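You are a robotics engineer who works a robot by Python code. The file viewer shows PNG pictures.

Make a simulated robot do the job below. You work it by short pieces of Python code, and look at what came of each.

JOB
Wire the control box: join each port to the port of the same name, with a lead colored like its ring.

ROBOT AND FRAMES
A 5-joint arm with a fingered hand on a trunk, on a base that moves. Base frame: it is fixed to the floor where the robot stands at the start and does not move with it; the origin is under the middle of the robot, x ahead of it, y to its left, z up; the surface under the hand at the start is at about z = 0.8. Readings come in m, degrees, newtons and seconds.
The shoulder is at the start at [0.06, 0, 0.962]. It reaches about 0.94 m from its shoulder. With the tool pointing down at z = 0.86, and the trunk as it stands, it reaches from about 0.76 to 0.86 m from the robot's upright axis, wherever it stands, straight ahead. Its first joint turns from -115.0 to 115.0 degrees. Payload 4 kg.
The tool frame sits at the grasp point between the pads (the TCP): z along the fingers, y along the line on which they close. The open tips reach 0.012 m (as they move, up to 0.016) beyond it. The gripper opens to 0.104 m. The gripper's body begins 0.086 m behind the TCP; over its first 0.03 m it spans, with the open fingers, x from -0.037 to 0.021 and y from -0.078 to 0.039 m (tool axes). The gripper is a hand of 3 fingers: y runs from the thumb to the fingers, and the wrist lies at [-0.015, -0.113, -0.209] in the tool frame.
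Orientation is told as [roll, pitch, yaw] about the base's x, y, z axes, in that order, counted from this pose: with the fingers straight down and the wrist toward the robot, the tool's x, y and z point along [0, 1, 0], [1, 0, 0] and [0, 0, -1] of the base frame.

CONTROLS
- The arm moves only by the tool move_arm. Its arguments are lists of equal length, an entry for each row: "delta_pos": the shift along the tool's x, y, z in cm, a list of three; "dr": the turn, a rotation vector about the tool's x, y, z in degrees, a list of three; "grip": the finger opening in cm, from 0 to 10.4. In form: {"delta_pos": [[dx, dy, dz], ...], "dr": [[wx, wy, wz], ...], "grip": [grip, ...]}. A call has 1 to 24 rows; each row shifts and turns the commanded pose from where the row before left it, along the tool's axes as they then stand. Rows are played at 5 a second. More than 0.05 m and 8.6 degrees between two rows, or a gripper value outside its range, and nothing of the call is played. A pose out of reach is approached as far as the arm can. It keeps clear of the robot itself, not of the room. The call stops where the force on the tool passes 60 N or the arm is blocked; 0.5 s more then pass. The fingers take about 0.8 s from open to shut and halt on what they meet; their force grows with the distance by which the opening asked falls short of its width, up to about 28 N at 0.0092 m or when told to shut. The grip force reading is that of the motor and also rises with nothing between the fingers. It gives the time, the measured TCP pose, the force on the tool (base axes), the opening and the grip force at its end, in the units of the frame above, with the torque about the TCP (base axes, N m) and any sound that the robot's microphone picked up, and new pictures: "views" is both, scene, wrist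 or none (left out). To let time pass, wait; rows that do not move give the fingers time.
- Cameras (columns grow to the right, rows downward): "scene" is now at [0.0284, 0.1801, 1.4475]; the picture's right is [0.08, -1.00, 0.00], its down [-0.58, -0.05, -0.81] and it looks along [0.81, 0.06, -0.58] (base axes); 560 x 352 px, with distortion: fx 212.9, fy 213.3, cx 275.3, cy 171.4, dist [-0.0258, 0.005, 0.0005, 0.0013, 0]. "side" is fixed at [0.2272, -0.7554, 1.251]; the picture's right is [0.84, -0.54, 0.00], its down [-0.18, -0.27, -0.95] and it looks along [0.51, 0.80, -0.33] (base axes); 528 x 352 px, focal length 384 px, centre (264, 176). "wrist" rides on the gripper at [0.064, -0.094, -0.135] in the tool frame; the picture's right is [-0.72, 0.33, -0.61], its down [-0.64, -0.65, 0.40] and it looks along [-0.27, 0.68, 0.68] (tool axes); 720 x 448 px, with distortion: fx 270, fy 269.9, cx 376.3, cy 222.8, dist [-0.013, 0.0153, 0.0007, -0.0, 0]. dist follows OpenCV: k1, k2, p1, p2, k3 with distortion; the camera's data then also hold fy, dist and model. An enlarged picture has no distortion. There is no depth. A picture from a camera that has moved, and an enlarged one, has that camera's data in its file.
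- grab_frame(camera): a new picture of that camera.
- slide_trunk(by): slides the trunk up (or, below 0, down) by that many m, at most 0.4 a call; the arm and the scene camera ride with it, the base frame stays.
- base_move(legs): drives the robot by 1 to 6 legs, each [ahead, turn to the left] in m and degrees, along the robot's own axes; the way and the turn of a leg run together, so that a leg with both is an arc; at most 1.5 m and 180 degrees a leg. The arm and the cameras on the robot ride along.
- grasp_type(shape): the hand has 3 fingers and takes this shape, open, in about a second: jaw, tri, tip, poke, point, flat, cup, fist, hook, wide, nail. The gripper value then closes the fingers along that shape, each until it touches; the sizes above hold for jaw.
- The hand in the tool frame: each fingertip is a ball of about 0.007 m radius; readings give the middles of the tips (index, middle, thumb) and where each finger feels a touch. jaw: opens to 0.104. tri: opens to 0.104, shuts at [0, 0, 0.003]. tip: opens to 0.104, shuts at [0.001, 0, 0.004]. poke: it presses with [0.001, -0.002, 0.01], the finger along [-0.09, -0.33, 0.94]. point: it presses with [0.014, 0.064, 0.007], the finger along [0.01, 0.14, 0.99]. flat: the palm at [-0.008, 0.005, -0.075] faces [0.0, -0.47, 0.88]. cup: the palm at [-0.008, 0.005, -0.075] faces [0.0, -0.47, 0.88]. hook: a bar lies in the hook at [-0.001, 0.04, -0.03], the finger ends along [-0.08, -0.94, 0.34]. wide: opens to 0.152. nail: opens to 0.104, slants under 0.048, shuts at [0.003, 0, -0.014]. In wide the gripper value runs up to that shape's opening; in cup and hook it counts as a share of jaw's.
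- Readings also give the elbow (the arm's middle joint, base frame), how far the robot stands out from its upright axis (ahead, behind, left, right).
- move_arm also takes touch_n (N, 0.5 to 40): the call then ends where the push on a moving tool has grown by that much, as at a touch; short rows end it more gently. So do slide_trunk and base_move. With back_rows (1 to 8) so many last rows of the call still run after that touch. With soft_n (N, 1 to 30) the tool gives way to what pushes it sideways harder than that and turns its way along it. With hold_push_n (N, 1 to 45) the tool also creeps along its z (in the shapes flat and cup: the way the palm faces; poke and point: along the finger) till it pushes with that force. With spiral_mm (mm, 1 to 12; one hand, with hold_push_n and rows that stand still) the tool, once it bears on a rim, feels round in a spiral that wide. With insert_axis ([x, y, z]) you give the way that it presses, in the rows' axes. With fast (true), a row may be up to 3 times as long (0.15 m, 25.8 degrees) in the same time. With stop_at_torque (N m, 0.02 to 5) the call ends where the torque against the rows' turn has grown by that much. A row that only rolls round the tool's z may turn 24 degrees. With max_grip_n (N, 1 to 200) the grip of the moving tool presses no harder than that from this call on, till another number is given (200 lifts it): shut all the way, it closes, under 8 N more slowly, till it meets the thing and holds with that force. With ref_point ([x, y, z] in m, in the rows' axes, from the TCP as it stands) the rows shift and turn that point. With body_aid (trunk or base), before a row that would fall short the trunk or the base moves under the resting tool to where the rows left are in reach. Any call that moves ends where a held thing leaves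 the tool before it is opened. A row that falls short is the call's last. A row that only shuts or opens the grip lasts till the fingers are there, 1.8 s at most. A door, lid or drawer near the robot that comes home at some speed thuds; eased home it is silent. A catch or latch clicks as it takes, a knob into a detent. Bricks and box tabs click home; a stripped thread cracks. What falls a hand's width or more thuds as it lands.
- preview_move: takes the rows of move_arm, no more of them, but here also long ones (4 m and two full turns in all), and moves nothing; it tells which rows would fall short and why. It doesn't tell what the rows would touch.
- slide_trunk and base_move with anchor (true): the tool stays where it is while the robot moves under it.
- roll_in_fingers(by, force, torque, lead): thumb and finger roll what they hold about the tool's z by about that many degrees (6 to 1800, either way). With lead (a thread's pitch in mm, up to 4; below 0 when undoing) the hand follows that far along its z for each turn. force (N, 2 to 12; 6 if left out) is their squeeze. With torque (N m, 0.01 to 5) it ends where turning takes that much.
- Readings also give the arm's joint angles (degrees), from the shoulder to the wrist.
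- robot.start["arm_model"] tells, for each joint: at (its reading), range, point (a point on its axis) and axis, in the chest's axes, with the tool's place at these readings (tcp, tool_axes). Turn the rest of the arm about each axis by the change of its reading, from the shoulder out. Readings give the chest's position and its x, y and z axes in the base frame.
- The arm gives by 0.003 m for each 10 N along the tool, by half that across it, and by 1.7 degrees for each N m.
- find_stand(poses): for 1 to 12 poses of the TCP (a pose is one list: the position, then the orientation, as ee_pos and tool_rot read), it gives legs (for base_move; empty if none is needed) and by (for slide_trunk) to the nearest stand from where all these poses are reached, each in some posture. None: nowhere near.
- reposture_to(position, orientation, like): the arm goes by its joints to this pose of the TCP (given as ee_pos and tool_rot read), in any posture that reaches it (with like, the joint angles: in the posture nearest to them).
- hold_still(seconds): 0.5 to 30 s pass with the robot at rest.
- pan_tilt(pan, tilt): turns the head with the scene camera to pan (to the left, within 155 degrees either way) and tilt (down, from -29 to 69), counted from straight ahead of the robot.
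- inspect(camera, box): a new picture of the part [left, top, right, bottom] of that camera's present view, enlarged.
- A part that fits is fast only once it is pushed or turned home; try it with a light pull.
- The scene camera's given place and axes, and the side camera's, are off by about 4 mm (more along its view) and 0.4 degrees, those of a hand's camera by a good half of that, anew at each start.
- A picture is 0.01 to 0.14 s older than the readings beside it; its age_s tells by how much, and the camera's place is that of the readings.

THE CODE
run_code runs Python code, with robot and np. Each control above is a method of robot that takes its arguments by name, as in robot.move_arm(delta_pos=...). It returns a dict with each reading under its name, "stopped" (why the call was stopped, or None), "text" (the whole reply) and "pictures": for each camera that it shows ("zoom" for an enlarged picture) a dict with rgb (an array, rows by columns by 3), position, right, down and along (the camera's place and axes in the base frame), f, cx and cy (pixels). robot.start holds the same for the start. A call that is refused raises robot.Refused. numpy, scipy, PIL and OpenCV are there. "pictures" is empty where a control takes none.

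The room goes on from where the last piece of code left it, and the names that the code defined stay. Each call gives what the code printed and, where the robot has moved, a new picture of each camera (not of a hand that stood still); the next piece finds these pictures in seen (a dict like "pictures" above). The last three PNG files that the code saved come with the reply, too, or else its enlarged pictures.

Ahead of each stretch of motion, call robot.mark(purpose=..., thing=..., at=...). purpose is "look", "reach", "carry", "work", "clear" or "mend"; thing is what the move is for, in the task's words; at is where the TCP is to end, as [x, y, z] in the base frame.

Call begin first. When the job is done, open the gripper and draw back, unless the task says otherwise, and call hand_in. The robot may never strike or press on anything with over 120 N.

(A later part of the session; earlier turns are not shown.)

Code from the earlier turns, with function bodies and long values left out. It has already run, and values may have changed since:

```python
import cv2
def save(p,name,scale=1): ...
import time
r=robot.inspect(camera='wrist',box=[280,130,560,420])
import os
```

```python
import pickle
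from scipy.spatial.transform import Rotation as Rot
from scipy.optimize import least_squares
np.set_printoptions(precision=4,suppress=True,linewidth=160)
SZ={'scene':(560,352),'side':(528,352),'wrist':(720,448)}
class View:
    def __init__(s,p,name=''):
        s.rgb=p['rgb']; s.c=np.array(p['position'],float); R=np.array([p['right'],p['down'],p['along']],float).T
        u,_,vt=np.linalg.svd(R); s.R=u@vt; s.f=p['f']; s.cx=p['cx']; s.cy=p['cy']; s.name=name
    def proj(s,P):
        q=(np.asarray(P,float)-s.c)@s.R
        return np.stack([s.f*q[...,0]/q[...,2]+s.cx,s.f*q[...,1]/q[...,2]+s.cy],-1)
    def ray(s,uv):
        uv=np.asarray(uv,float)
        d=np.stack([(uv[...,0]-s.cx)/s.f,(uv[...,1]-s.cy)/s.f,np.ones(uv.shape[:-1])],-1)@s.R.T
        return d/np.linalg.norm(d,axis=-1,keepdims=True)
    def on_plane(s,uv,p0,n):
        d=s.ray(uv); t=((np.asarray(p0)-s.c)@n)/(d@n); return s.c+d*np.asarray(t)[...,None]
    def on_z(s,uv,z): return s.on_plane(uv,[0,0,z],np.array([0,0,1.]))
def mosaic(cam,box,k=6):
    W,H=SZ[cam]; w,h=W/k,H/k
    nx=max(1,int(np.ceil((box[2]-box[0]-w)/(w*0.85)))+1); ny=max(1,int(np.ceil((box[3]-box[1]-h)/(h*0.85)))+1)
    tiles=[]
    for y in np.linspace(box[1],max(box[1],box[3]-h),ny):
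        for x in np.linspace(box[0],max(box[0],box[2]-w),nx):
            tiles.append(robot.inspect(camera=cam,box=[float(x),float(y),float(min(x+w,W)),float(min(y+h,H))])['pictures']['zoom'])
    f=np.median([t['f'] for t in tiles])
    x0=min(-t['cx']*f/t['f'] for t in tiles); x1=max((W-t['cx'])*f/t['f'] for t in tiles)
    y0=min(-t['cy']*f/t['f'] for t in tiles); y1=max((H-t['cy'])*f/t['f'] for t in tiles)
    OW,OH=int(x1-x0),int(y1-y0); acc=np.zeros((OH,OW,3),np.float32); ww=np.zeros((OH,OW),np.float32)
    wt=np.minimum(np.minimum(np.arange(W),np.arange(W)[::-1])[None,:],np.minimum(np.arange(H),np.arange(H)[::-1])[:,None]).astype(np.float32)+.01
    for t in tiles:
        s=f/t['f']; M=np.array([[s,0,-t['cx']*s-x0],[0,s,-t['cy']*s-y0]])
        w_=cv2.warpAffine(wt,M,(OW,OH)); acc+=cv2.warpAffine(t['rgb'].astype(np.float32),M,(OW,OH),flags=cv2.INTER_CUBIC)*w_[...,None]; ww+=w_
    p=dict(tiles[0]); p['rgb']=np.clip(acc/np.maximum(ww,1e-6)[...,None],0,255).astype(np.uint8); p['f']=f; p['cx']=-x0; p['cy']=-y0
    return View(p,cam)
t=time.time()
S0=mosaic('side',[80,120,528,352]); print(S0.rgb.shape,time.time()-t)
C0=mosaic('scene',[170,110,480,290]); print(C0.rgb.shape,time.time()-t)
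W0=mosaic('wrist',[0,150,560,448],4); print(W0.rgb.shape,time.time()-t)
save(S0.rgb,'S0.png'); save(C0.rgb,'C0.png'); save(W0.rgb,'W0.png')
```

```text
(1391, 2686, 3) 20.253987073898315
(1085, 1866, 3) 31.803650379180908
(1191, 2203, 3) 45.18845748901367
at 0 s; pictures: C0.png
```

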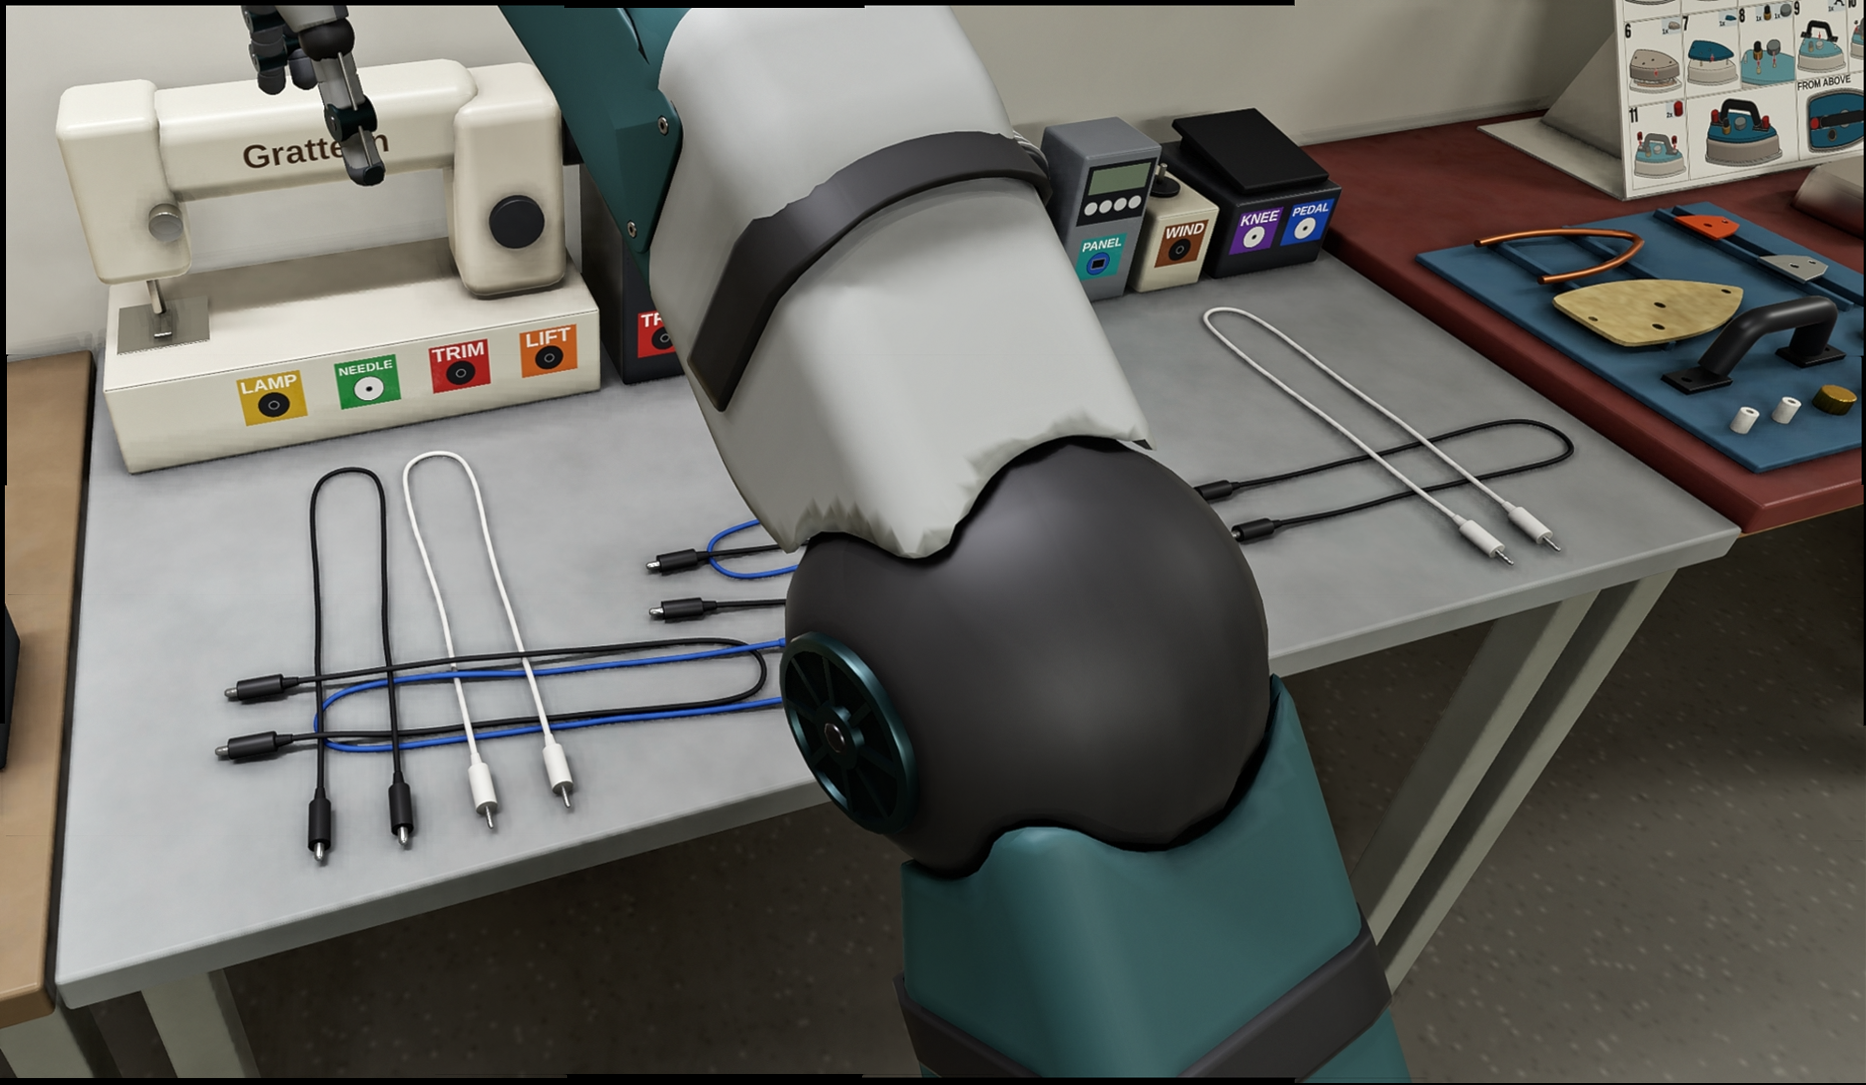

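View /workdir/runs/start0/S0.png

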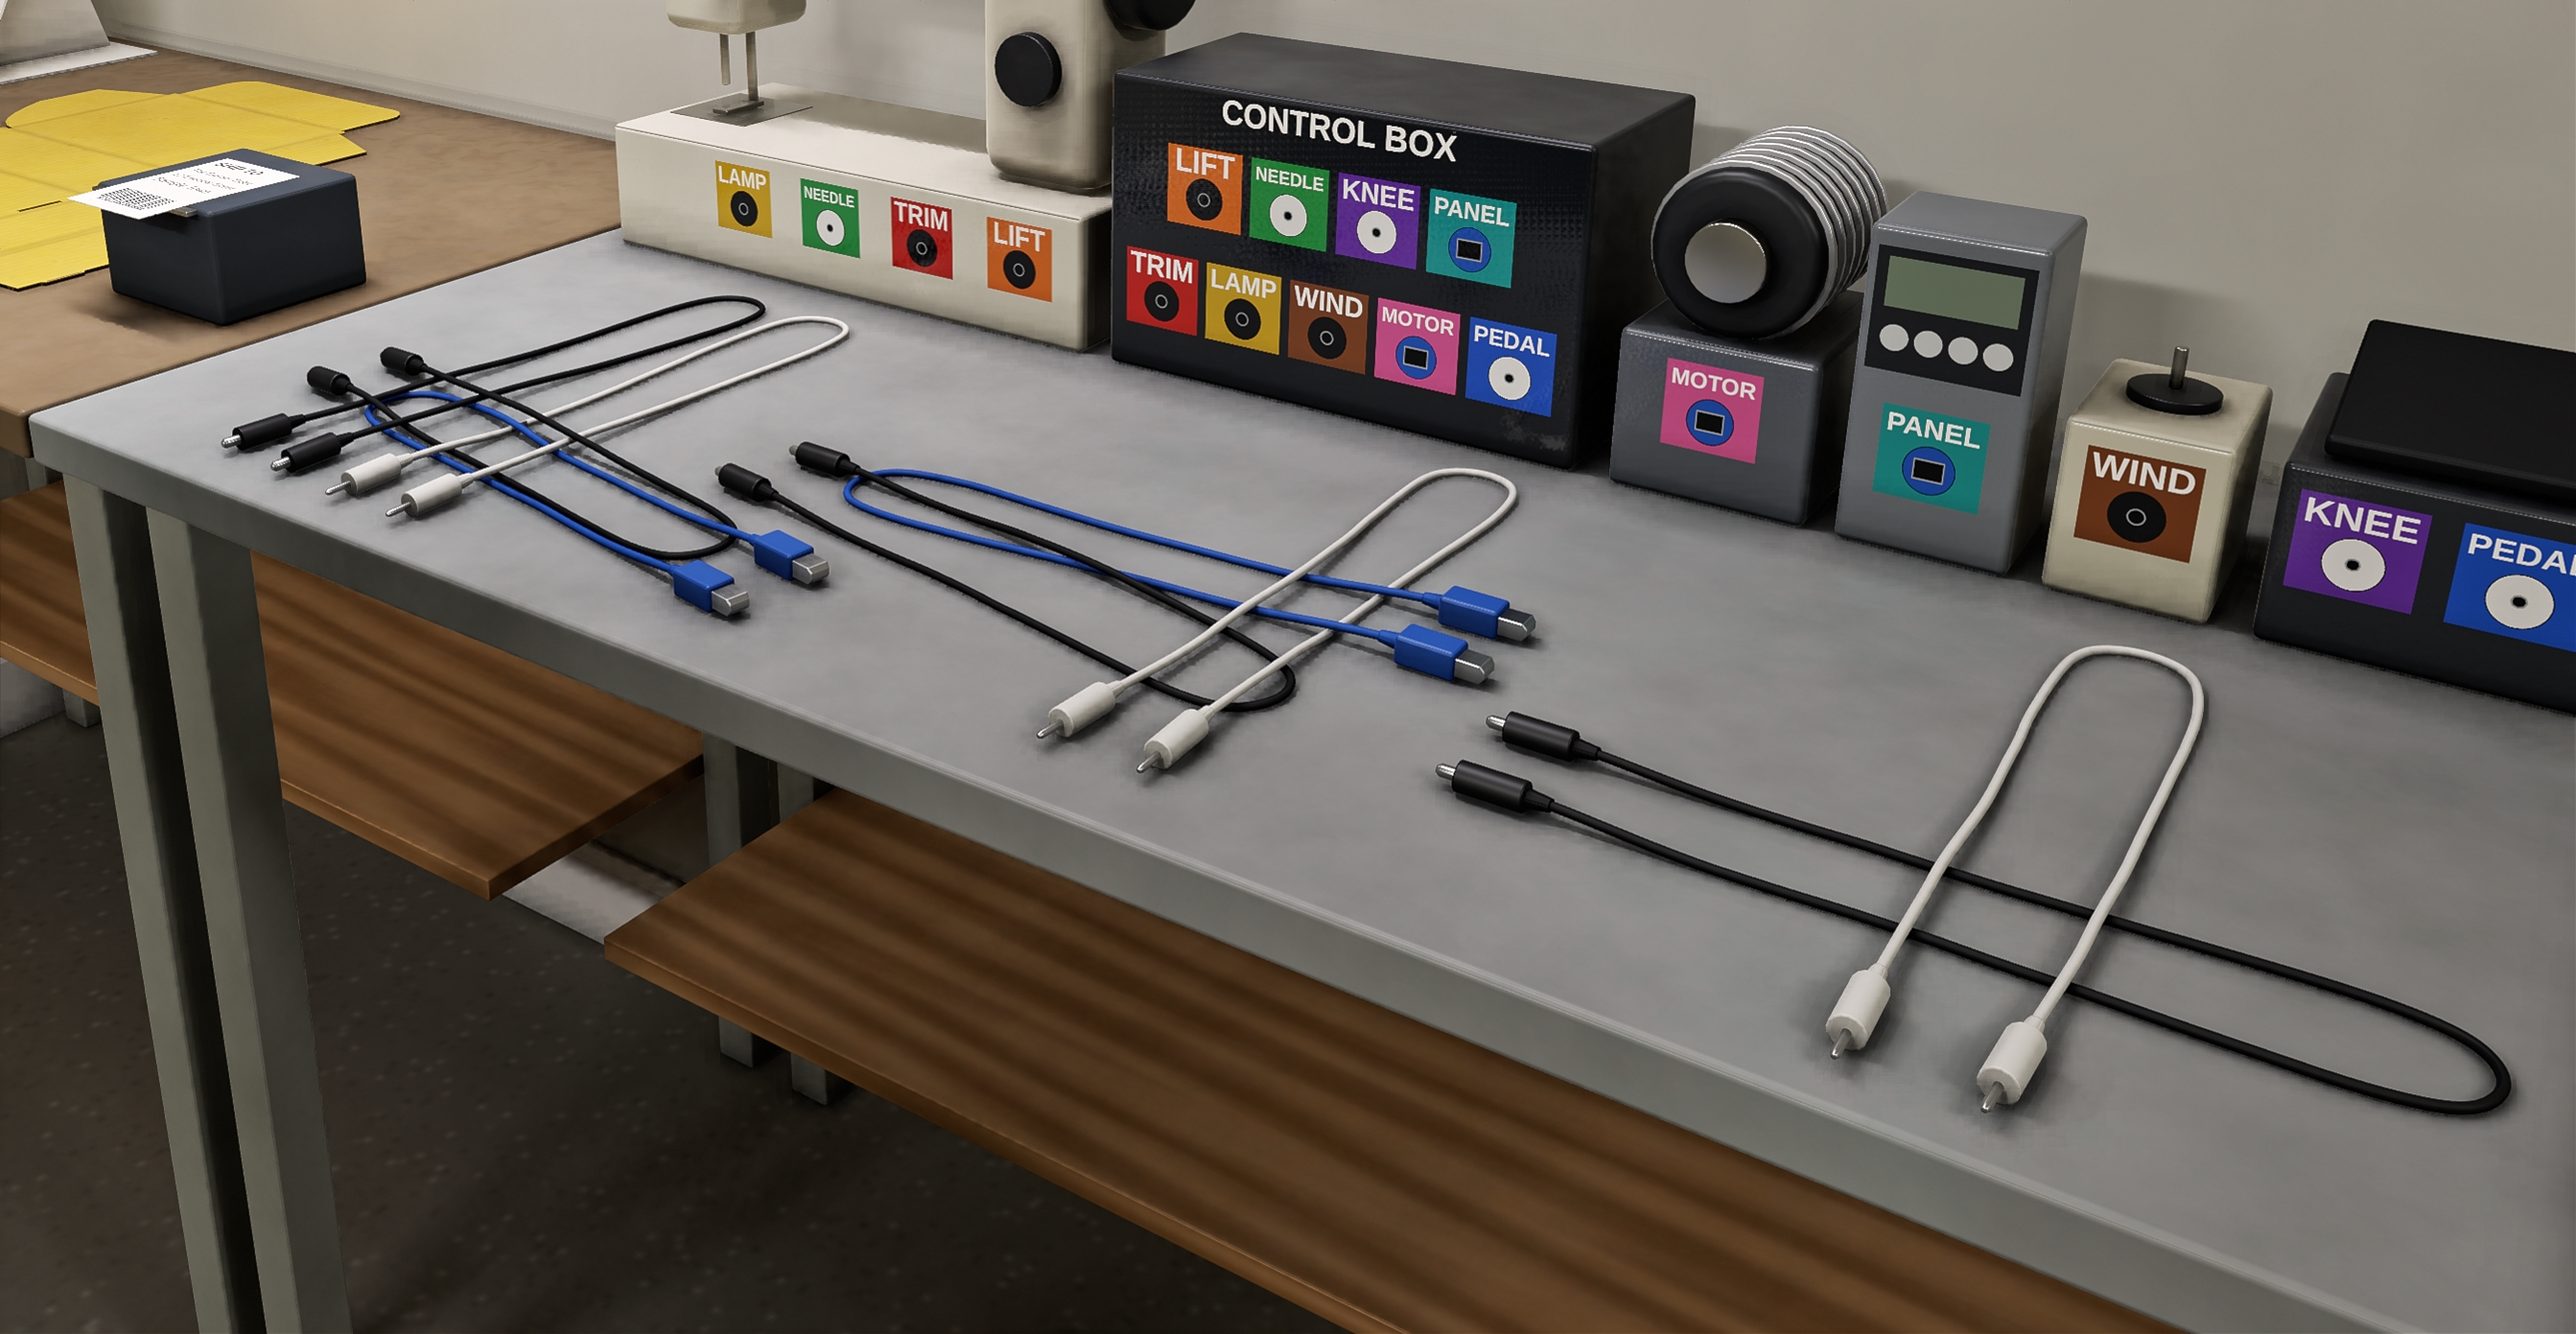

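View /workdir/runs/start0/W0.png

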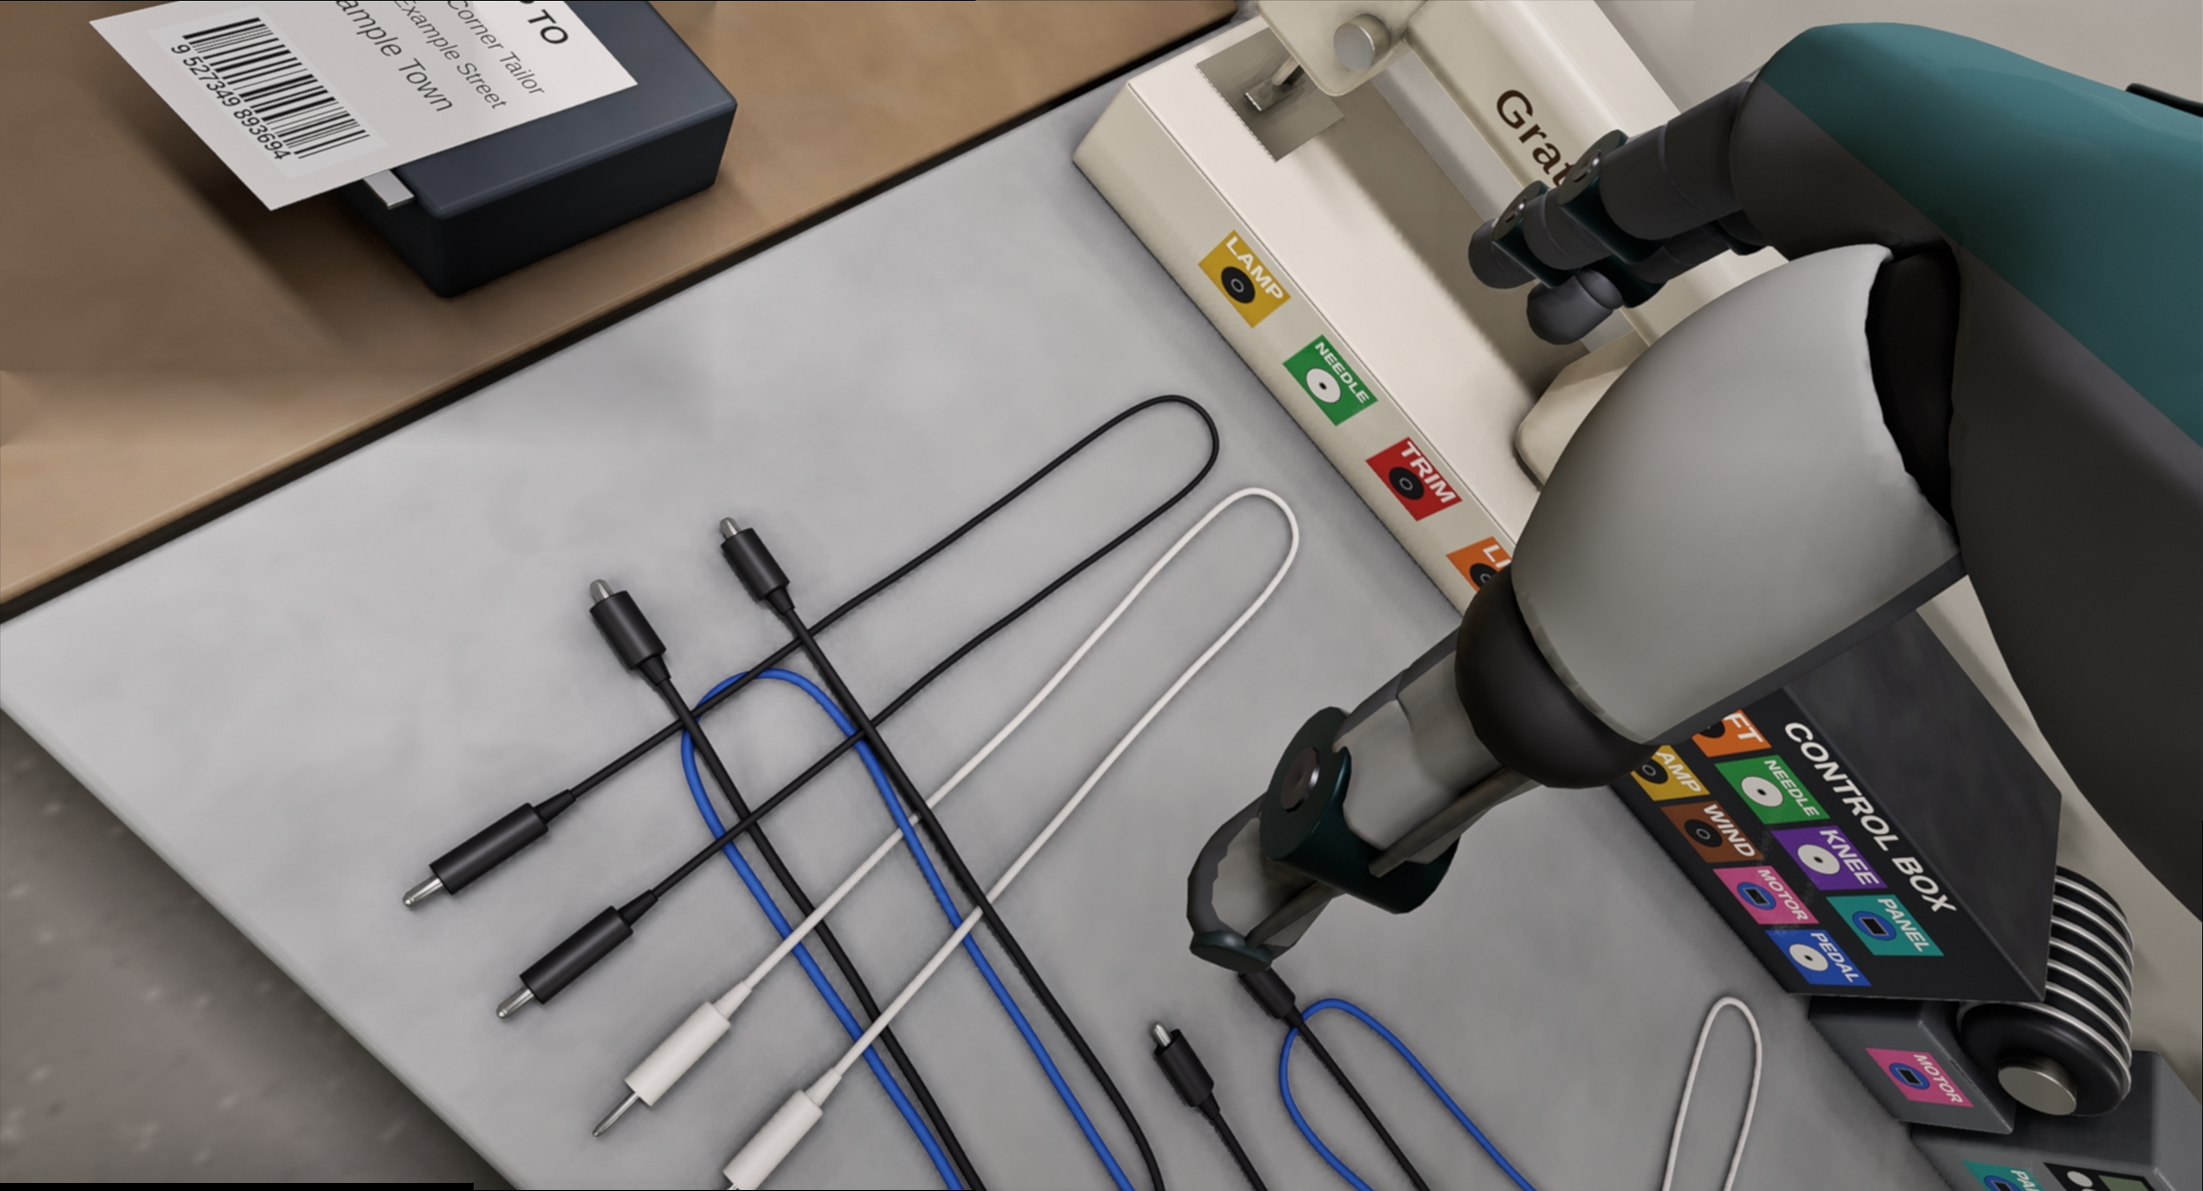

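```python
k=2686/2576
obsS={'dLAMP':(744,209),'dNEEDLE':(830,228),'dTRIM':(921,248),'dLIFT':(1019,269),'cLIFT':(1203,199),'cNEEDLE':(1288,216),'cKNEE':(1376,233),'cPANEL':(1469,250),
'cTRIM':(1161,301),'cLAMP':(1242,319),'cWIND':(1327,338),'cMOTOR':(1416,358),'cPEDAL':(1509,378),'dMOTOR':(1710,422),'dPANEL':(1928,471),'dWIND':(2136,517),'dKNEE':(2353,565),'dPEDAL':(2519,602)}
obsS={n:np.array(v)*k for n,v in obsS.items()}
obsC={'dLAMP':(274,405),'dNEEDLE':(368,388),'dTRIM':(460,373),'dLIFT':(549,357),'cTRIM':(664,338),'dPANEL':(1098,264),'dWIND':(1180,250),'dKNEE':(1254,237),'dPEDAL':(1305,228)}
obsW={'dLAMP':(1237,285),'dNEEDLE':(1323,385),'dTRIM':(1406,483),'cNEEDLE':(1762,792),'cKNEE':(1819,859),'cPANEL':(1873,924),'cLAMP':(1648,769),'cWIND':(1703,833),'cMOTOR':(1757,896),'cPEDAL':(1809,958),'dMOTOR':(1909,1076)}
def tri(obs):
    A=np.zeros((3,3)); b=np.zeros(3)
    for v,uv in obs:
        d=v.ray(uv); M=np.eye(3)-np.outer(d,d); A+=M; b+=M@v.c
    P=np.linalg.solve(A,b)
    return P,[round(float(np.linalg.norm(np.cross(P-v.c,v.ray(uv))))*1000,1) for v,uv in obs]
for n in obsS:
    o=[(S0,obsS[n])]+([(C0,obsC[n])] if n in obsC else [])+([(W0,obsW[n])] if n in obsW else [])
    if len(o)>1: print(n,*tri(o))
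tipS={'k1a':(223,444),'k1b':(273,467),'w1a':(327,491),'w1b':(387,514),'w3a':(1835,1056),'w3b':(1986,1110)}
tipC={'k1a':(320,861),'k1b':(404,845),'w1a':(492,828),'w1b':(568,807),'w3a':(1511,564),'w3b':(1559,549)}
tipW={'k1a':(405,904),'k1b':(500,1014),'w1a':(595,1134)}
for n in tipS:
    o=[(S0,np.array(tipS[n])*k),(C0,tipC[n])]+([(W0,tipW[n])] if n in tipW else [])
    print(n,*tri(o))
print('table FL',tri([(S0,np.array((31,417))*k),(C0,(56,985))]))
print('sew corner',tri([(S0,np.array((623,240))*k),(C0,(130,474)),(W0,(1074,160))]))
print('sew corner top',tri([(S0,np.array((616,127))*k),(C0,(104,388)),(W0,(1129,82))]))
print('box top',tri([(S0,np.array((1595,147))*k),(W0,(2040,998))]))
print('FR',C0.on_z((1740,531),0.8), 'FL',C0.on_z((56,985),0.8))
```

```text
dLAMP [0.7995 0.528  0.8455] [7.9, 2.9, 5.2]
dNEEDLE [0.8275 0.4588 0.8454] [7.4, 2.8, 4.7]
dTRIM [0.8547 0.3888 0.8454] [7.5, 3.2, 4.3]
dLIFT [0.8853 0.319  0.8464] [5.2, 5.2]
cNEEDLE [0.951  0.1477 0.9115] [5.0, 5.0]
cKNEE [0.971  0.0978 0.9115] [4.6, 4.6]
cPANEL [0.9911 0.0484 0.9112] [5.0, 5.0]
cTRIM [0.9225 0.2245 0.8458] [5.4, 5.4]
cLAMP [0.9406 0.1737 0.8465] [5.8, 5.8]
cWIND [0.9607 0.1231 0.8466] [5.5, 5.5]
cMOTOR [0.9805 0.0726 0.8468] [5.1, 5.1]
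cPEDAL [0.9998 0.0225 0.8471] [5.2, 5.2]
dMOTOR [ 1.0395 -0.0766  0.8469] [5.3, 5.3]
dPANEL [ 1.0773 -0.1743  0.8463] [5.5, 5.5]
dWIND [ 1.1094 -0.258   0.8467] [5.5, 5.5]
dKNEE [ 1.1407 -0.3365  0.8466] [5.5, 5.5]
dPEDAL [ 1.1623 -0.3919  0.8468] [5.3, 5.3]
k1a [0.4316 0.3896 0.8103] [8.4, 4.3, 4.5]
k1b [0.446  0.3448 0.8094] [8.4, 4.4, 4.3]
w1a [0.4604 0.2965 0.8101] [8.3, 4.3, 4.4]
w1b [0.4813 0.255  0.8077] [5.8, 5.8]
w3a [ 0.737  -0.4014  0.8076] [5.8, 5.8]
w3b [ 0.7542 -0.443   0.8085] [5.2, 5.2]
table FL (array([0.3586, 0.5129, 0.7993]), [6.5, 6.5])
sew corner (array([0.7564, 0.6371, 0.8038]), [8.1, 3.6, 4.6])
sew corner top (array([0.7587, 0.6396, 0.884 ]), [6.8, 1.5, 5.4])
box top (array([ 1.017 , -0.0084,  0.9742]), [5.2, 5.2])
FR [ 0.7868 -0.5927  0.8   ] FL [0.351  0.5104 0.8   ]
at 0 s; pictures: none, as the robot has not moved
```

```python
robot.mark(purpose='look',thing='room between the base and the table',at=[0.562,0.370,1.203])
r=robot.pan_tilt(pan=10,tilt=69)
print(r['text'])
p=robot.inspect(camera='scene',box=[0,0,560,352])['pictures']['zoom']; C1=View(p); save(p,'a.png',2)
print({k:v for k,v in p.items() if k!='rgb'})
```

```text
time: 1.4
ee_pos: [0.5618, 0.3703, 1.2028]
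tool_rot: [0.3, 0.0, 34.6]
force: [-0.4, -0.3, -0.4]
moment: [-0.02, -0.01, -0.01]
gripper_width: 0.1034
finger_force: 0.0
shape: jaw
fingertips: [[0.0061, 0.0579, 0.0031], [-0.0113, 0.0585, 0.0033], [0.0001, -0.0586, 0.0021]]
joint angles: [-35.0, 28.9, 0.0, 38.4, 0.0, 75.6, 0.5]
elbow: [0.222, 0.1118, 1.2408]
trunk travel left (down, up): [-0.475, 0.515]
robot x, y, heading: [0.0021, 0.0016, 0.2]
stands out: [0.636, 0.286, 0.419, 0.326]
chest position: [0.0007, -0.0003, 0.9616]
chest axes: [[1.0, 0.0, 0.0], [0.0, 1.0, -0.0002], [0.0, 0.0002, 1.0]]
head pan, tilt: [10.0, 68.7]
{'position': array([-0.0044,  0.1829,  1.4044]), 'right': array([ 0.1739, -0.9848,  0.0002]), 'down': array([-0.9178, -0.1621, -0.3625]), 'along': array([ 0.357 ,  0.0629, -0.932 ]), 'f': 204.3, 'cx': 277.0, 'cy': 170.8, 'age_s': 0.026}
at 1 s; pictures: scene, wrist, side, a.png
```

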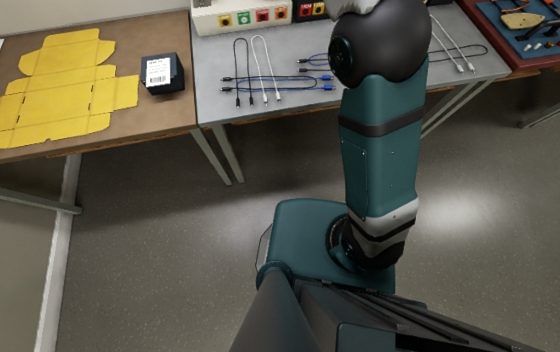

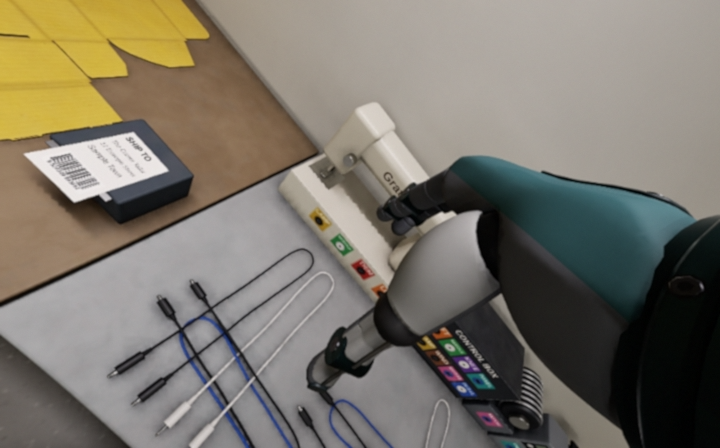

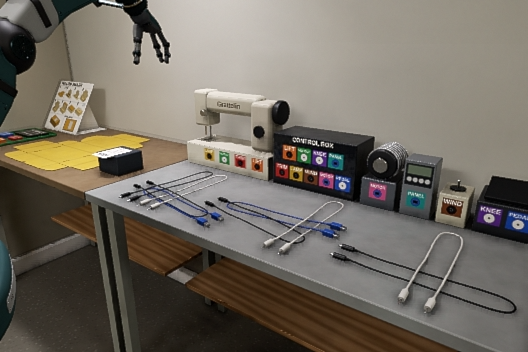

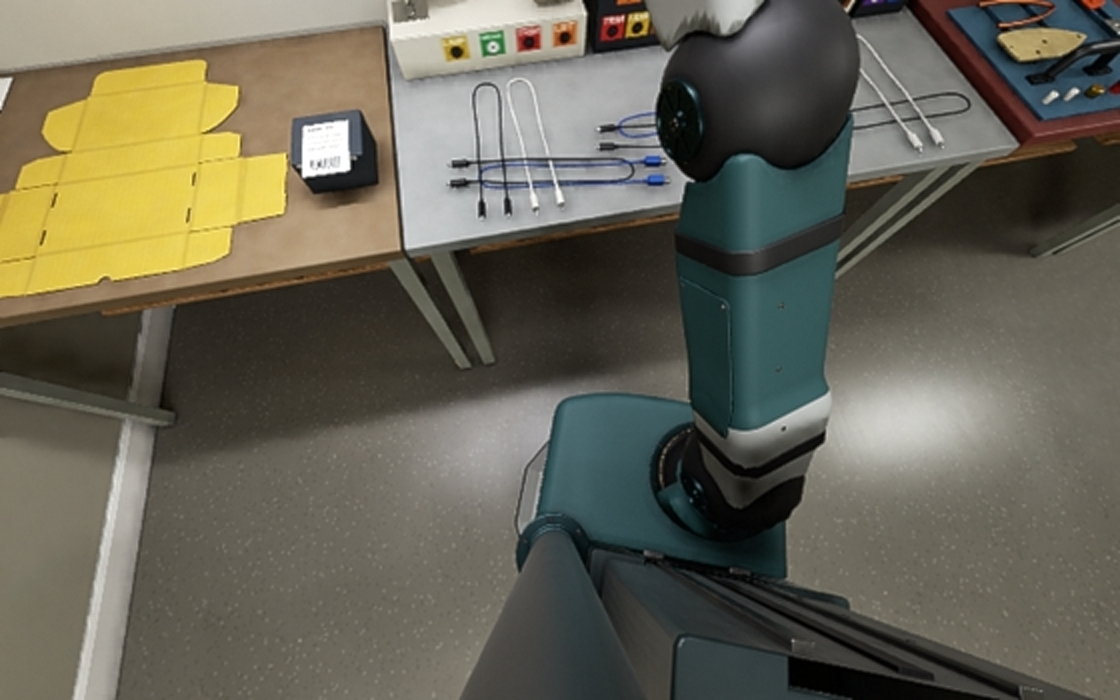

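```python
C1m=mosaic('scene',[30,0,520,300],3); save(C1m.rgb,'a.png'); print(C1m.rgb.shape)
p=robot.inspect(camera='side',box=[0,0,200,352])['pictures']['zoom']; save(p,'b.png',2); S1=View(p)
print({k:v for k,v in p.items() if k!='rgb'})
```

```text
(903, 1475, 3)
{'position': array([ 0.2272, -0.7554,  1.251 ]), 'right': array([ 0.8417, -0.54  ,  0.    ]), 'down': array([-0.1757, -0.2739, -0.9456]), 'along': array([ 0.5106,  0.7959, -0.3254]), 'f': 384.4, 'cx': 264.0, 'cy': 176.0, 'age_s': 0.022}
at 1 s; pictures: a.png, b.png
```

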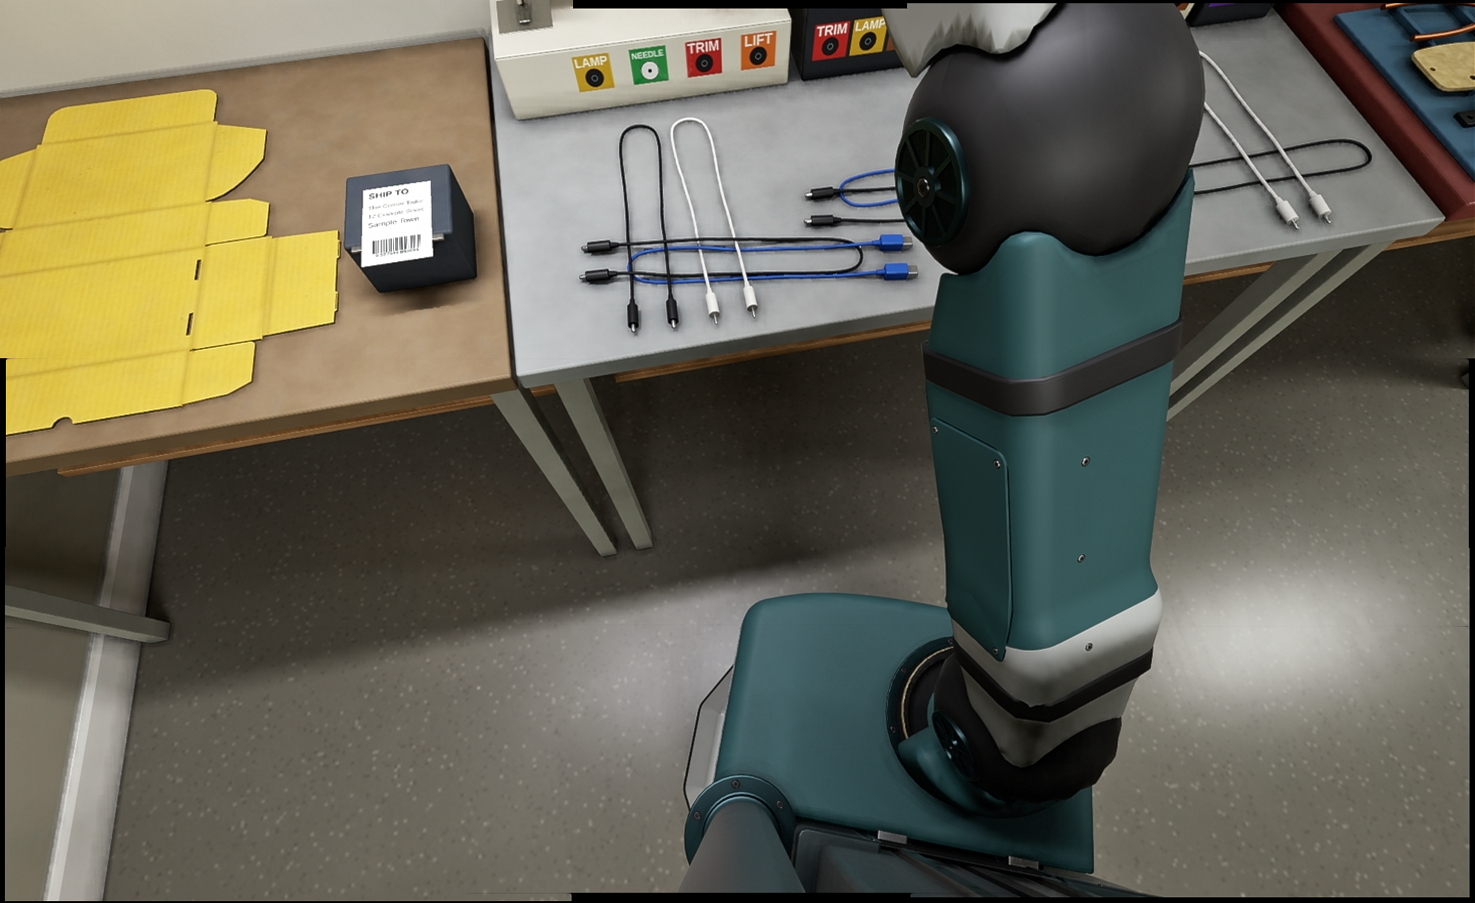

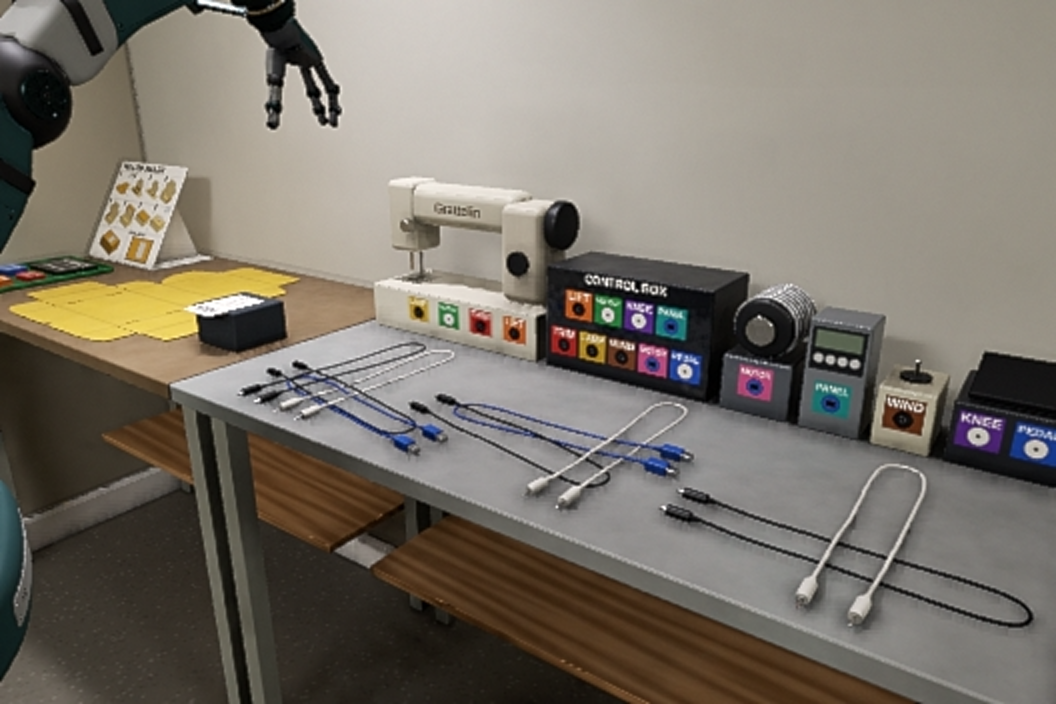

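```python
AZ=np.radians(21.6); U=np.array([np.cos(AZ),np.sin(AZ),0]); V=np.array([-np.sin(AZ),np.cos(AZ),0]); Z=np.array([0,0,1.])
def uvz(P): P=np.asarray(P); return np.stack([P@U,P@V,P[...,2]],-1)
def xyz(u,v,z): return u*U+v*V+z*Z
P,e=tri([(S0,np.array((606,942))*k),(C1m,(616,377))]); print('shelf corner',uvz(P),e)
print('leg foot',uvz(C1m.on_z([(640,549),(652,545)],0)))
print('right leg foot',uvz(C1.on_z([(415,140)],0)))
for z in (0.80,0.83,0.86): print(z,'plate',C1m.on_z([(760,598),(830,593),(945,605),(720,775),(1092,870),(1092,790),(795,830)],z))
print('side plate', S1.on_plane([(16,275),(0,240),(0,345)],[0,-0.09,0],np.array([0,1.,0])), S1.on_plane([(16,275),(0,240),(0,345)],[0,0.05,0],np.array([0,1.,0])))
for z in (0.1,0.2,0.3): print(z,'base',C1m.on_z([(735,665),(700,705),(684,790),(750,610),(830,593)],z))
print('FR',uvz(C0.on_z((1740,531),0.8)), 'FL',uvz(C0.on_z((56,985),0.8)))
```

```text
shelf corner [0.8489 0.2809 0.3013] [5.7, 5.7]
leg foot [[0.5627 0.3177 0.    ]
 [0.5669 0.2881 0.    ]]
right leg foot [[ 0.6349 -1.0497  0.    ]]
0.8 plate [[ 0.1431  0.1905  0.8   ]
 [ 0.1603  0.1223  0.8   ]
 [ 0.1681  0.0083  0.8   ]
 [-0.0239  0.1995  0.8   ]
 [-0.0423 -0.1291  0.8   ]
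 [ 0.0218 -0.1309  0.8   ]
 [-0.0562  0.1264  0.8   ]]
0.83 plate [[ 0.1358  0.1902  0.83  ]
 [ 0.1521  0.1254  0.83  ]
 [ 0.1595  0.0169  0.83  ]
 [-0.023   0.1986  0.83  ]
 [-0.0404 -0.1136  0.83  ]
 [ 0.0205 -0.1153  0.83  ]
 [-0.0536  0.1292  0.83  ]]
0.86 plate [[ 0.1285  0.1898  0.86  ]
 [ 0.144   0.1284  0.86  ]
 [ 0.151   0.0256  0.86  ]
 [-0.022   0.1978  0.86  ]
 [-0.0385 -0.0981  0.86  ]
 [ 0.0192 -0.0997  0.86  ]
 [-0.0511  0.132   0.86  ]]
side plate [[ 0.1791 -0.09    0.8984]
 [ 0.1698 -0.09    0.9644]
 [ 0.1352 -0.09    0.7797]] [[0.1689 0.05   0.8242]
 [0.1577 0.05   0.9041]
 [0.1158 0.05   0.6805]]
0.1 base [[ 0.1653  0.2272  0.1   ]
 [ 0.0748  0.2829  0.1   ]
 [-0.0849  0.2821  0.1   ]
 [ 0.2844  0.2162  0.1   ]
 [ 0.3511  0.0522  0.1   ]]
0.2 base [[ 0.1523  0.2238  0.2   ]
 [ 0.0687  0.2752  0.2   ]
 [-0.0788  0.2745  0.2   ]
 [ 0.2622  0.2136  0.2   ]
 [ 0.3238  0.0622  0.2   ]]
0.3 base [[ 0.1392  0.2204  0.3   ]
 [ 0.0627  0.2676  0.3   ]
 [-0.0726  0.2669  0.3   ]
 [ 0.2401  0.2111  0.3   ]
 [ 0.2966  0.0723  0.3   ]]
FR [ 0.5134 -0.8407  0.8   ] FL [0.5143 0.3454 0.8   ]
at 1 s; pictures: none, as the robot has not moved
```

```python
def ring_center(v,uv,rad):
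    # fit an ellipse to the ring's outer edge: colour gradient along rays
    im=cv2.GaussianBlur(v.rgb,(0,0),0.8).astype(np.float32); c=np.array(uv,float)
    for it in range(3):
        pts=[]
        for a in np.linspace(0,2*np.pi,72,endpoint=False):
            d=np.array([np.cos(a),np.sin(a)]); r0=rad(a); t=np.arange(0.7*r0,1.22*r0,0.25)
            q=(c+t[:,None]*d).astype(np.float32)
            s=cv2.remap(im,q[None,:,0],q[None,:,1],cv2.INTER_LINEAR)[0]
            g=np.linalg.norm(s[4:]-s[:-4],axis=1); i=np.argmax(g); lo,hi=max(i-3,0),min(i+4,len(g))
            pts.append(c+d*np.average(t[2:-2][lo:hi],weights=g[lo:hi]+1e-6))
        pts=np.array(pts,np.float32); keep=np.ones(len(pts),bool)
        for j in range(4):
            (ex,ey),(A,B),an=cv2.fitEllipse(pts[keep]); an=np.radians(an)
            q=(pts-[ex,ey])@np.array([[np.cos(an),-np.sin(an)],[np.sin(an),np.cos(an)]])
            e=np.abs(np.hypot(q[:,0]/(A/2),q[:,1]/(B/2))-1)*min(A,B)/2
            keep=e<max(0.4,2.5*np.median(e))
        c=np.array([ex,ey])
    return c,(A,B),keep.mean(),np.median(e)
PORT0={'dLAMP':(.197,.846),'dNEEDLE':(.122,.846),'dTRIM':(.047,.846),'dLIFT':(-.029,.846),'cTRIM':(-.131,.846),'cLAMP':(-.185,.846),'cWIND':(-.239,.846),'cMOTOR':(-.293,.846),'cPEDAL':(-.347,.846),
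'cLIFT':(-.158,.911),'cNEEDLE':(-.212,.911),'cKNEE':(-.266,.911),'cPANEL':(-.32,.911),'dMOTOR':(-.454,.846),'dPANEL':(-.559,.846),'dWIND':(-.648,.846),'dKNEE':(-.733,.846),'dPEDAL':(-.792,.846)}
RING=0.013
def find_port(v,P,uv=None):
    a=np.linspace(0,2*np.pi,90); c0=v.proj(P); e=v.proj(P+RING*(np.cos(a)[:,None]*V+np.sin(a)[:,None]*Z))-c0
    an=np.arctan2(e[:,1],e[:,0]); rr=np.hypot(*e.T)
    rad=lambda x: np.interp(x,an,rr,period=2*np.pi)
    c,ab,fr,me=ring_center(v,c0 if uv is None else uv,rad)
    (ex,ey),AB,_=cv2.fitEllipse((e+c0).astype(np.float32))
    return c-(np.array([ex,ey])-c0),max(ab)/max(AB),fr,me
OBS=[]
k1m=C1m
obsC1={'dLAMP':(594,77),'dNEEDLE':(650,70),'dTRIM':(704,62),'dLIFT':(758,55),'cTRIM':(829,46),'cLAMP':(868,41)}
for v,ob in ((S0,obsS),(C0,obsC),(W0,obsW),(C1m,obsC1)):
    for n,uv in ob.items():
        if v is C0 and n=='cTRIM': continue
        if v is W0 and n=='cLAMP': continue
        c,sc,fr,me=find_port(v,xyz(.938,*PORT0[n]),uv)
        print(v.name,n,np.round(c-uv,1),round(sc,3),round(fr,2),round(me,2))
        OBS.append((v,n,c))
def crop(v,P,half,out=500):
    c=v.proj(P) if len(P)==3 else np.array(P,float); s=out/(2*half)
    M=np.array([[s,0,-(c[0]-half)*s],[0,s,-(c[1]-half)*s]])
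    p=dict(rgb=cv2.warpAffine(v.rgb,M,(out,out),flags=cv2.INTER_CUBIC),position=v.c,right=v.R[:,0],down=v.R[:,1],along=v.R[:,2],f=v.f*s,cx=(v.cx-c[0]+half)*s,cy=(v.cy-c[1]+half)*s)
    return View(p,v.name)
cA=crop(S0,np.array((1510,765))*k,110,660); cB=crop(S0,np.array((1460,640))*k,110,660); cC=crop(S0,np.array((1130,725))*k,110,660)
save(np.hstack([cA.rgb,cB.rgb,cC.rgb]),'a.png')
```

```text
side dLAMP [-0.4 -0.7] 0.917 1.0 0.09
side dNEEDLE [-0.1 -0.5] 0.889 1.0 0.1
side dTRIM [ 0.5 -0.3] 0.921 0.89 0.1
side dLIFT [-0.2  0.2] 0.919 0.97 0.11
side cLIFT [0.6 0.3] 0.919 0.97 0.11
side cNEEDLE [-0.4 -0.9] 0.888 0.99 0.13
side cKNEE [ 0.1 -1.2] 0.888 1.0 0.12
side cPANEL [ 0.2 -0.6] 0.933 0.96 0.12
side cTRIM [ 0.2 -0.1] 0.913 0.93 0.13
side cLAMP [-0.  -0.2] 0.913 0.99 0.12
side cWIND [-0.5 -0.5] 0.918 0.93 0.1
side cMOTOR [-0.6 -0.9] 0.922 0.96 0.12
side cPEDAL [-0.1 -0.1] 0.889 0.99 0.13
side dMOTOR [-0.7  0.3] 0.93 0.97 0.12
side dPANEL [ 0.  -0.4] 0.931 0.96 0.09
side dWIND [ 0.  -0.3] 0.921 0.88 0.13
side dKNEE [-0.5 -0.3] 0.886 0.99 0.1
side dPEDAL [-0.1 -0.5] 0.889 0.99 0.08
scene dLAMP [-0.5 -0.7] 0.927 1.0 0.11
scene dNEEDLE [0.6 0.1] 0.879 1.0 0.1
scene dTRIM [ 0.4 -0.3] 0.907 1.0 0.79
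scene dLIFT [-0.3  0.1] 0.923 0.97 0.11
scene dPANEL [-0.5 -0.8] 0.957 0.89 0.1
scene dWIND [-1.5  0.8] 1.066 0.79 0.32
scene dKNEE [-0.5 -0.5] 0.863 0.99 0.1
scene dPEDAL [-0.5 -0.3] 0.876 1.0 0.11
wrist dLAMP [ 0.5 -0.3] 0.925 1.0 0.1
wrist dNEEDLE [-0.2  0.2] 0.891 1.0 0.11
wrist dTRIM [0.  0.1] 0.926 0.97 0.92
wrist cNEEDLE [-0.6 -0.9] 0.885 1.0 0.11
wrist cKNEE [-0.9 -0.1] 0.891 0.99 0.1
wrist cPANEL [ 2.7 -0.3] 1.077 0.78 0.5
wrist cWIND [-0.4 -0.2] 0.918 0.9 0.13
wrist cMOTOR [-1.  -0.4] 0.929 0.97 0.13
wrist cPEDAL [-1. -1.] 0.894 1.0 0.1
wrist dMOTOR [-0.2 -0.3] 0.927 0.99 0.14
scene dLAMP [0.3 0.5] 0.912 1.0 0.11
scene dNEEDLE [-0.5  0.1] 0.871 1.0 0.09
scene dTRIM [-0.1  0.2] 0.956 0.79 0.23
scene dLIFT [-0.3  0.5] 0.912 0.97 0.12
scene cTRIM [ 0.8 -0.1] 0.895 0.9 0.11
scene cLAMP [-0.6 -0.1] 0.904 1.0 0.11
at 1 s; pictures: a.png
```

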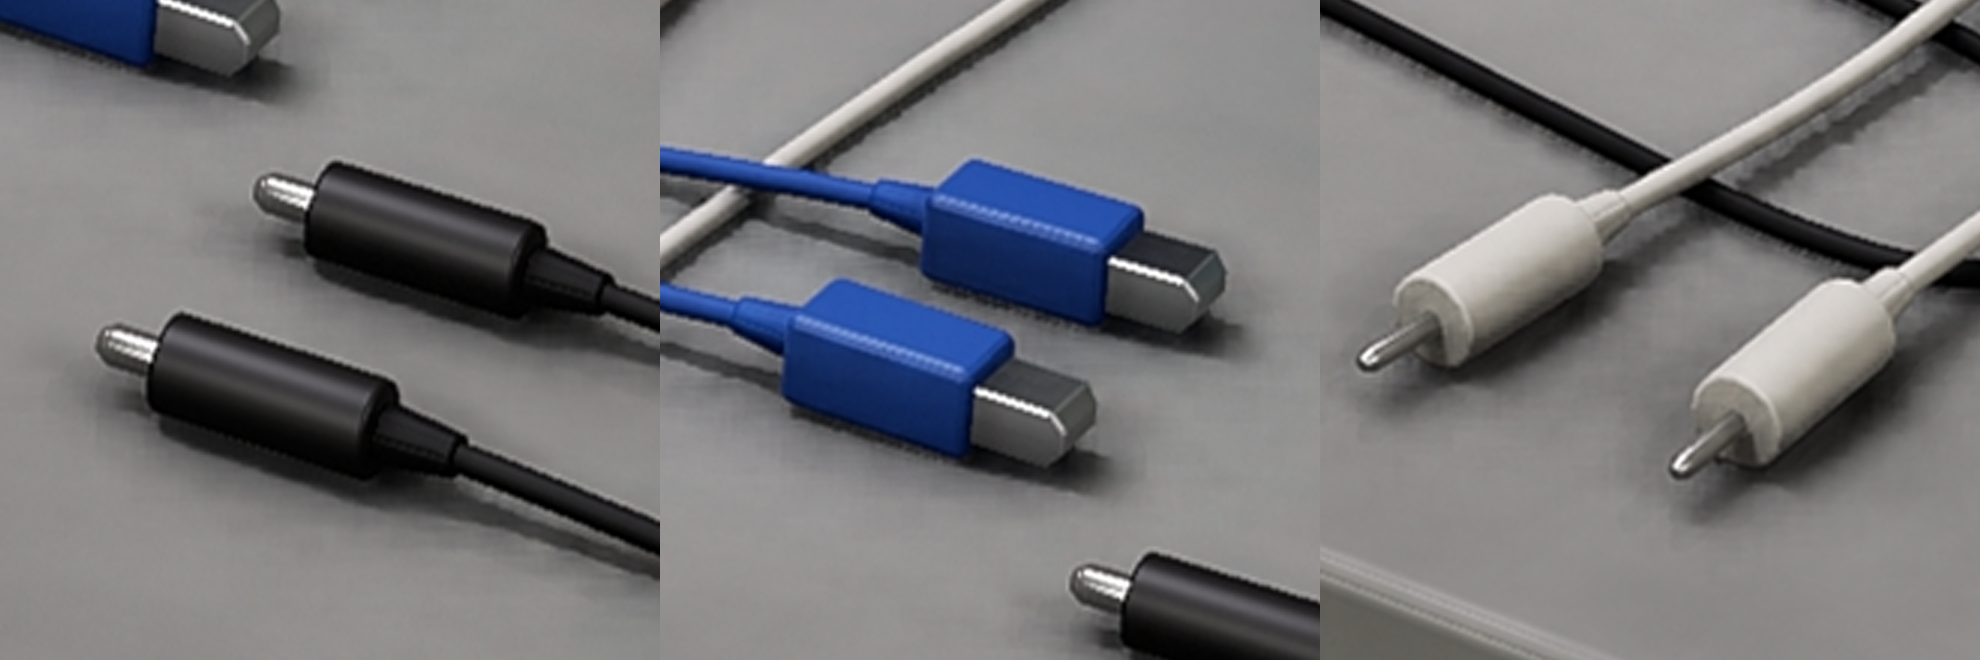

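```python
R0=np.array([[0,1,0],[1,0,0],[0,0,-1.]]).T
def Rtool(rpy): return Rot.from_euler('xyz',rpy,degrees=True).as_matrix()@R0
def rpy_of(R): return Rot.from_matrix(R@R0.T).as_euler('xyz',degrees=True)
st=robot.start
print(Rtool(st['tool_rot']).T, st['arm_model']['tool_axes'])
def zoom(cam,P=None,uv=None,k=6):
    W,H=SZ[cam]
    if uv is None:
        p=robot.grab_frame(camera=cam)['pictures'][cam]
        q=(np.asarray(P)-p['position'])@np.array([p['right'],p['down'],p['along']]).T
        uv=cv2.projectPoints(q[None],np.zeros(3),np.zeros(3),np.array([[p['f'],0,p['cx']],[0,p.get('fy',p['f']),p['cy']],[0,0,1]]),np.array(p.get('dist',np.zeros(5)),float))[0][0,0]
    w,h=W/k,H/k; x=np.clip(uv[0]-w/2,0,W-w); y=np.clip(uv[1]-h/2,0,H-h)
    return View(robot.inspect(camera=cam,box=[float(x),float(y),float(x+w),float(y+h)])['pictures']['zoom'],cam)
Rt=Rtool(st['tool_rot']); tips=np.array(st['ee_pos'])+np.array(st['fingertips'])@Rt.T
zs=zoom('side',tips.mean(0)+[0,0,.02])
im=cv2.resize(zs.rgb,None,fx=3,fy=3,interpolation=cv2.INTER_CUBIC)
for P in tips:
    c=(zs.proj(P)+.5)*3-.5; cv2.circle(im,tuple(np.round(c).astype(int)),int(3*zs.f*0.007/((P-zs.c)@zs.R[:,2])),(255,0,0),1); print(c)
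save(im,'a.png')
im=W0.rgb.copy()
for P in tips:
    c=W0.proj(P); cv2.circle(im,tuple(np.round(c).astype(int)),int(W0.f*0.007/((P-W0.c)@W0.R[:,2])),(255,0,0),1); print(c)
save(im[100:1050,1100:1800],'b.png')
```

```text
[[-0.5678  0.8231  0.0052]
 [ 0.8231  0.5678  0.    ]
 [-0.003   0.0043 -1.    ]] [[-0.5677, 0.8232, 0.0053], [0.8232, 0.5677, 0.0001], [-0.0029, 0.0045, -1.0]]
[917.0798 651.675 ]
[1007.1194  655.2334]
[462.6796 678.1044]
[1504.4957  255.5808]
[1565.318   309.6714]
[1262.2106  865.0808]
at 1 s; pictures: a.png, b.png
```

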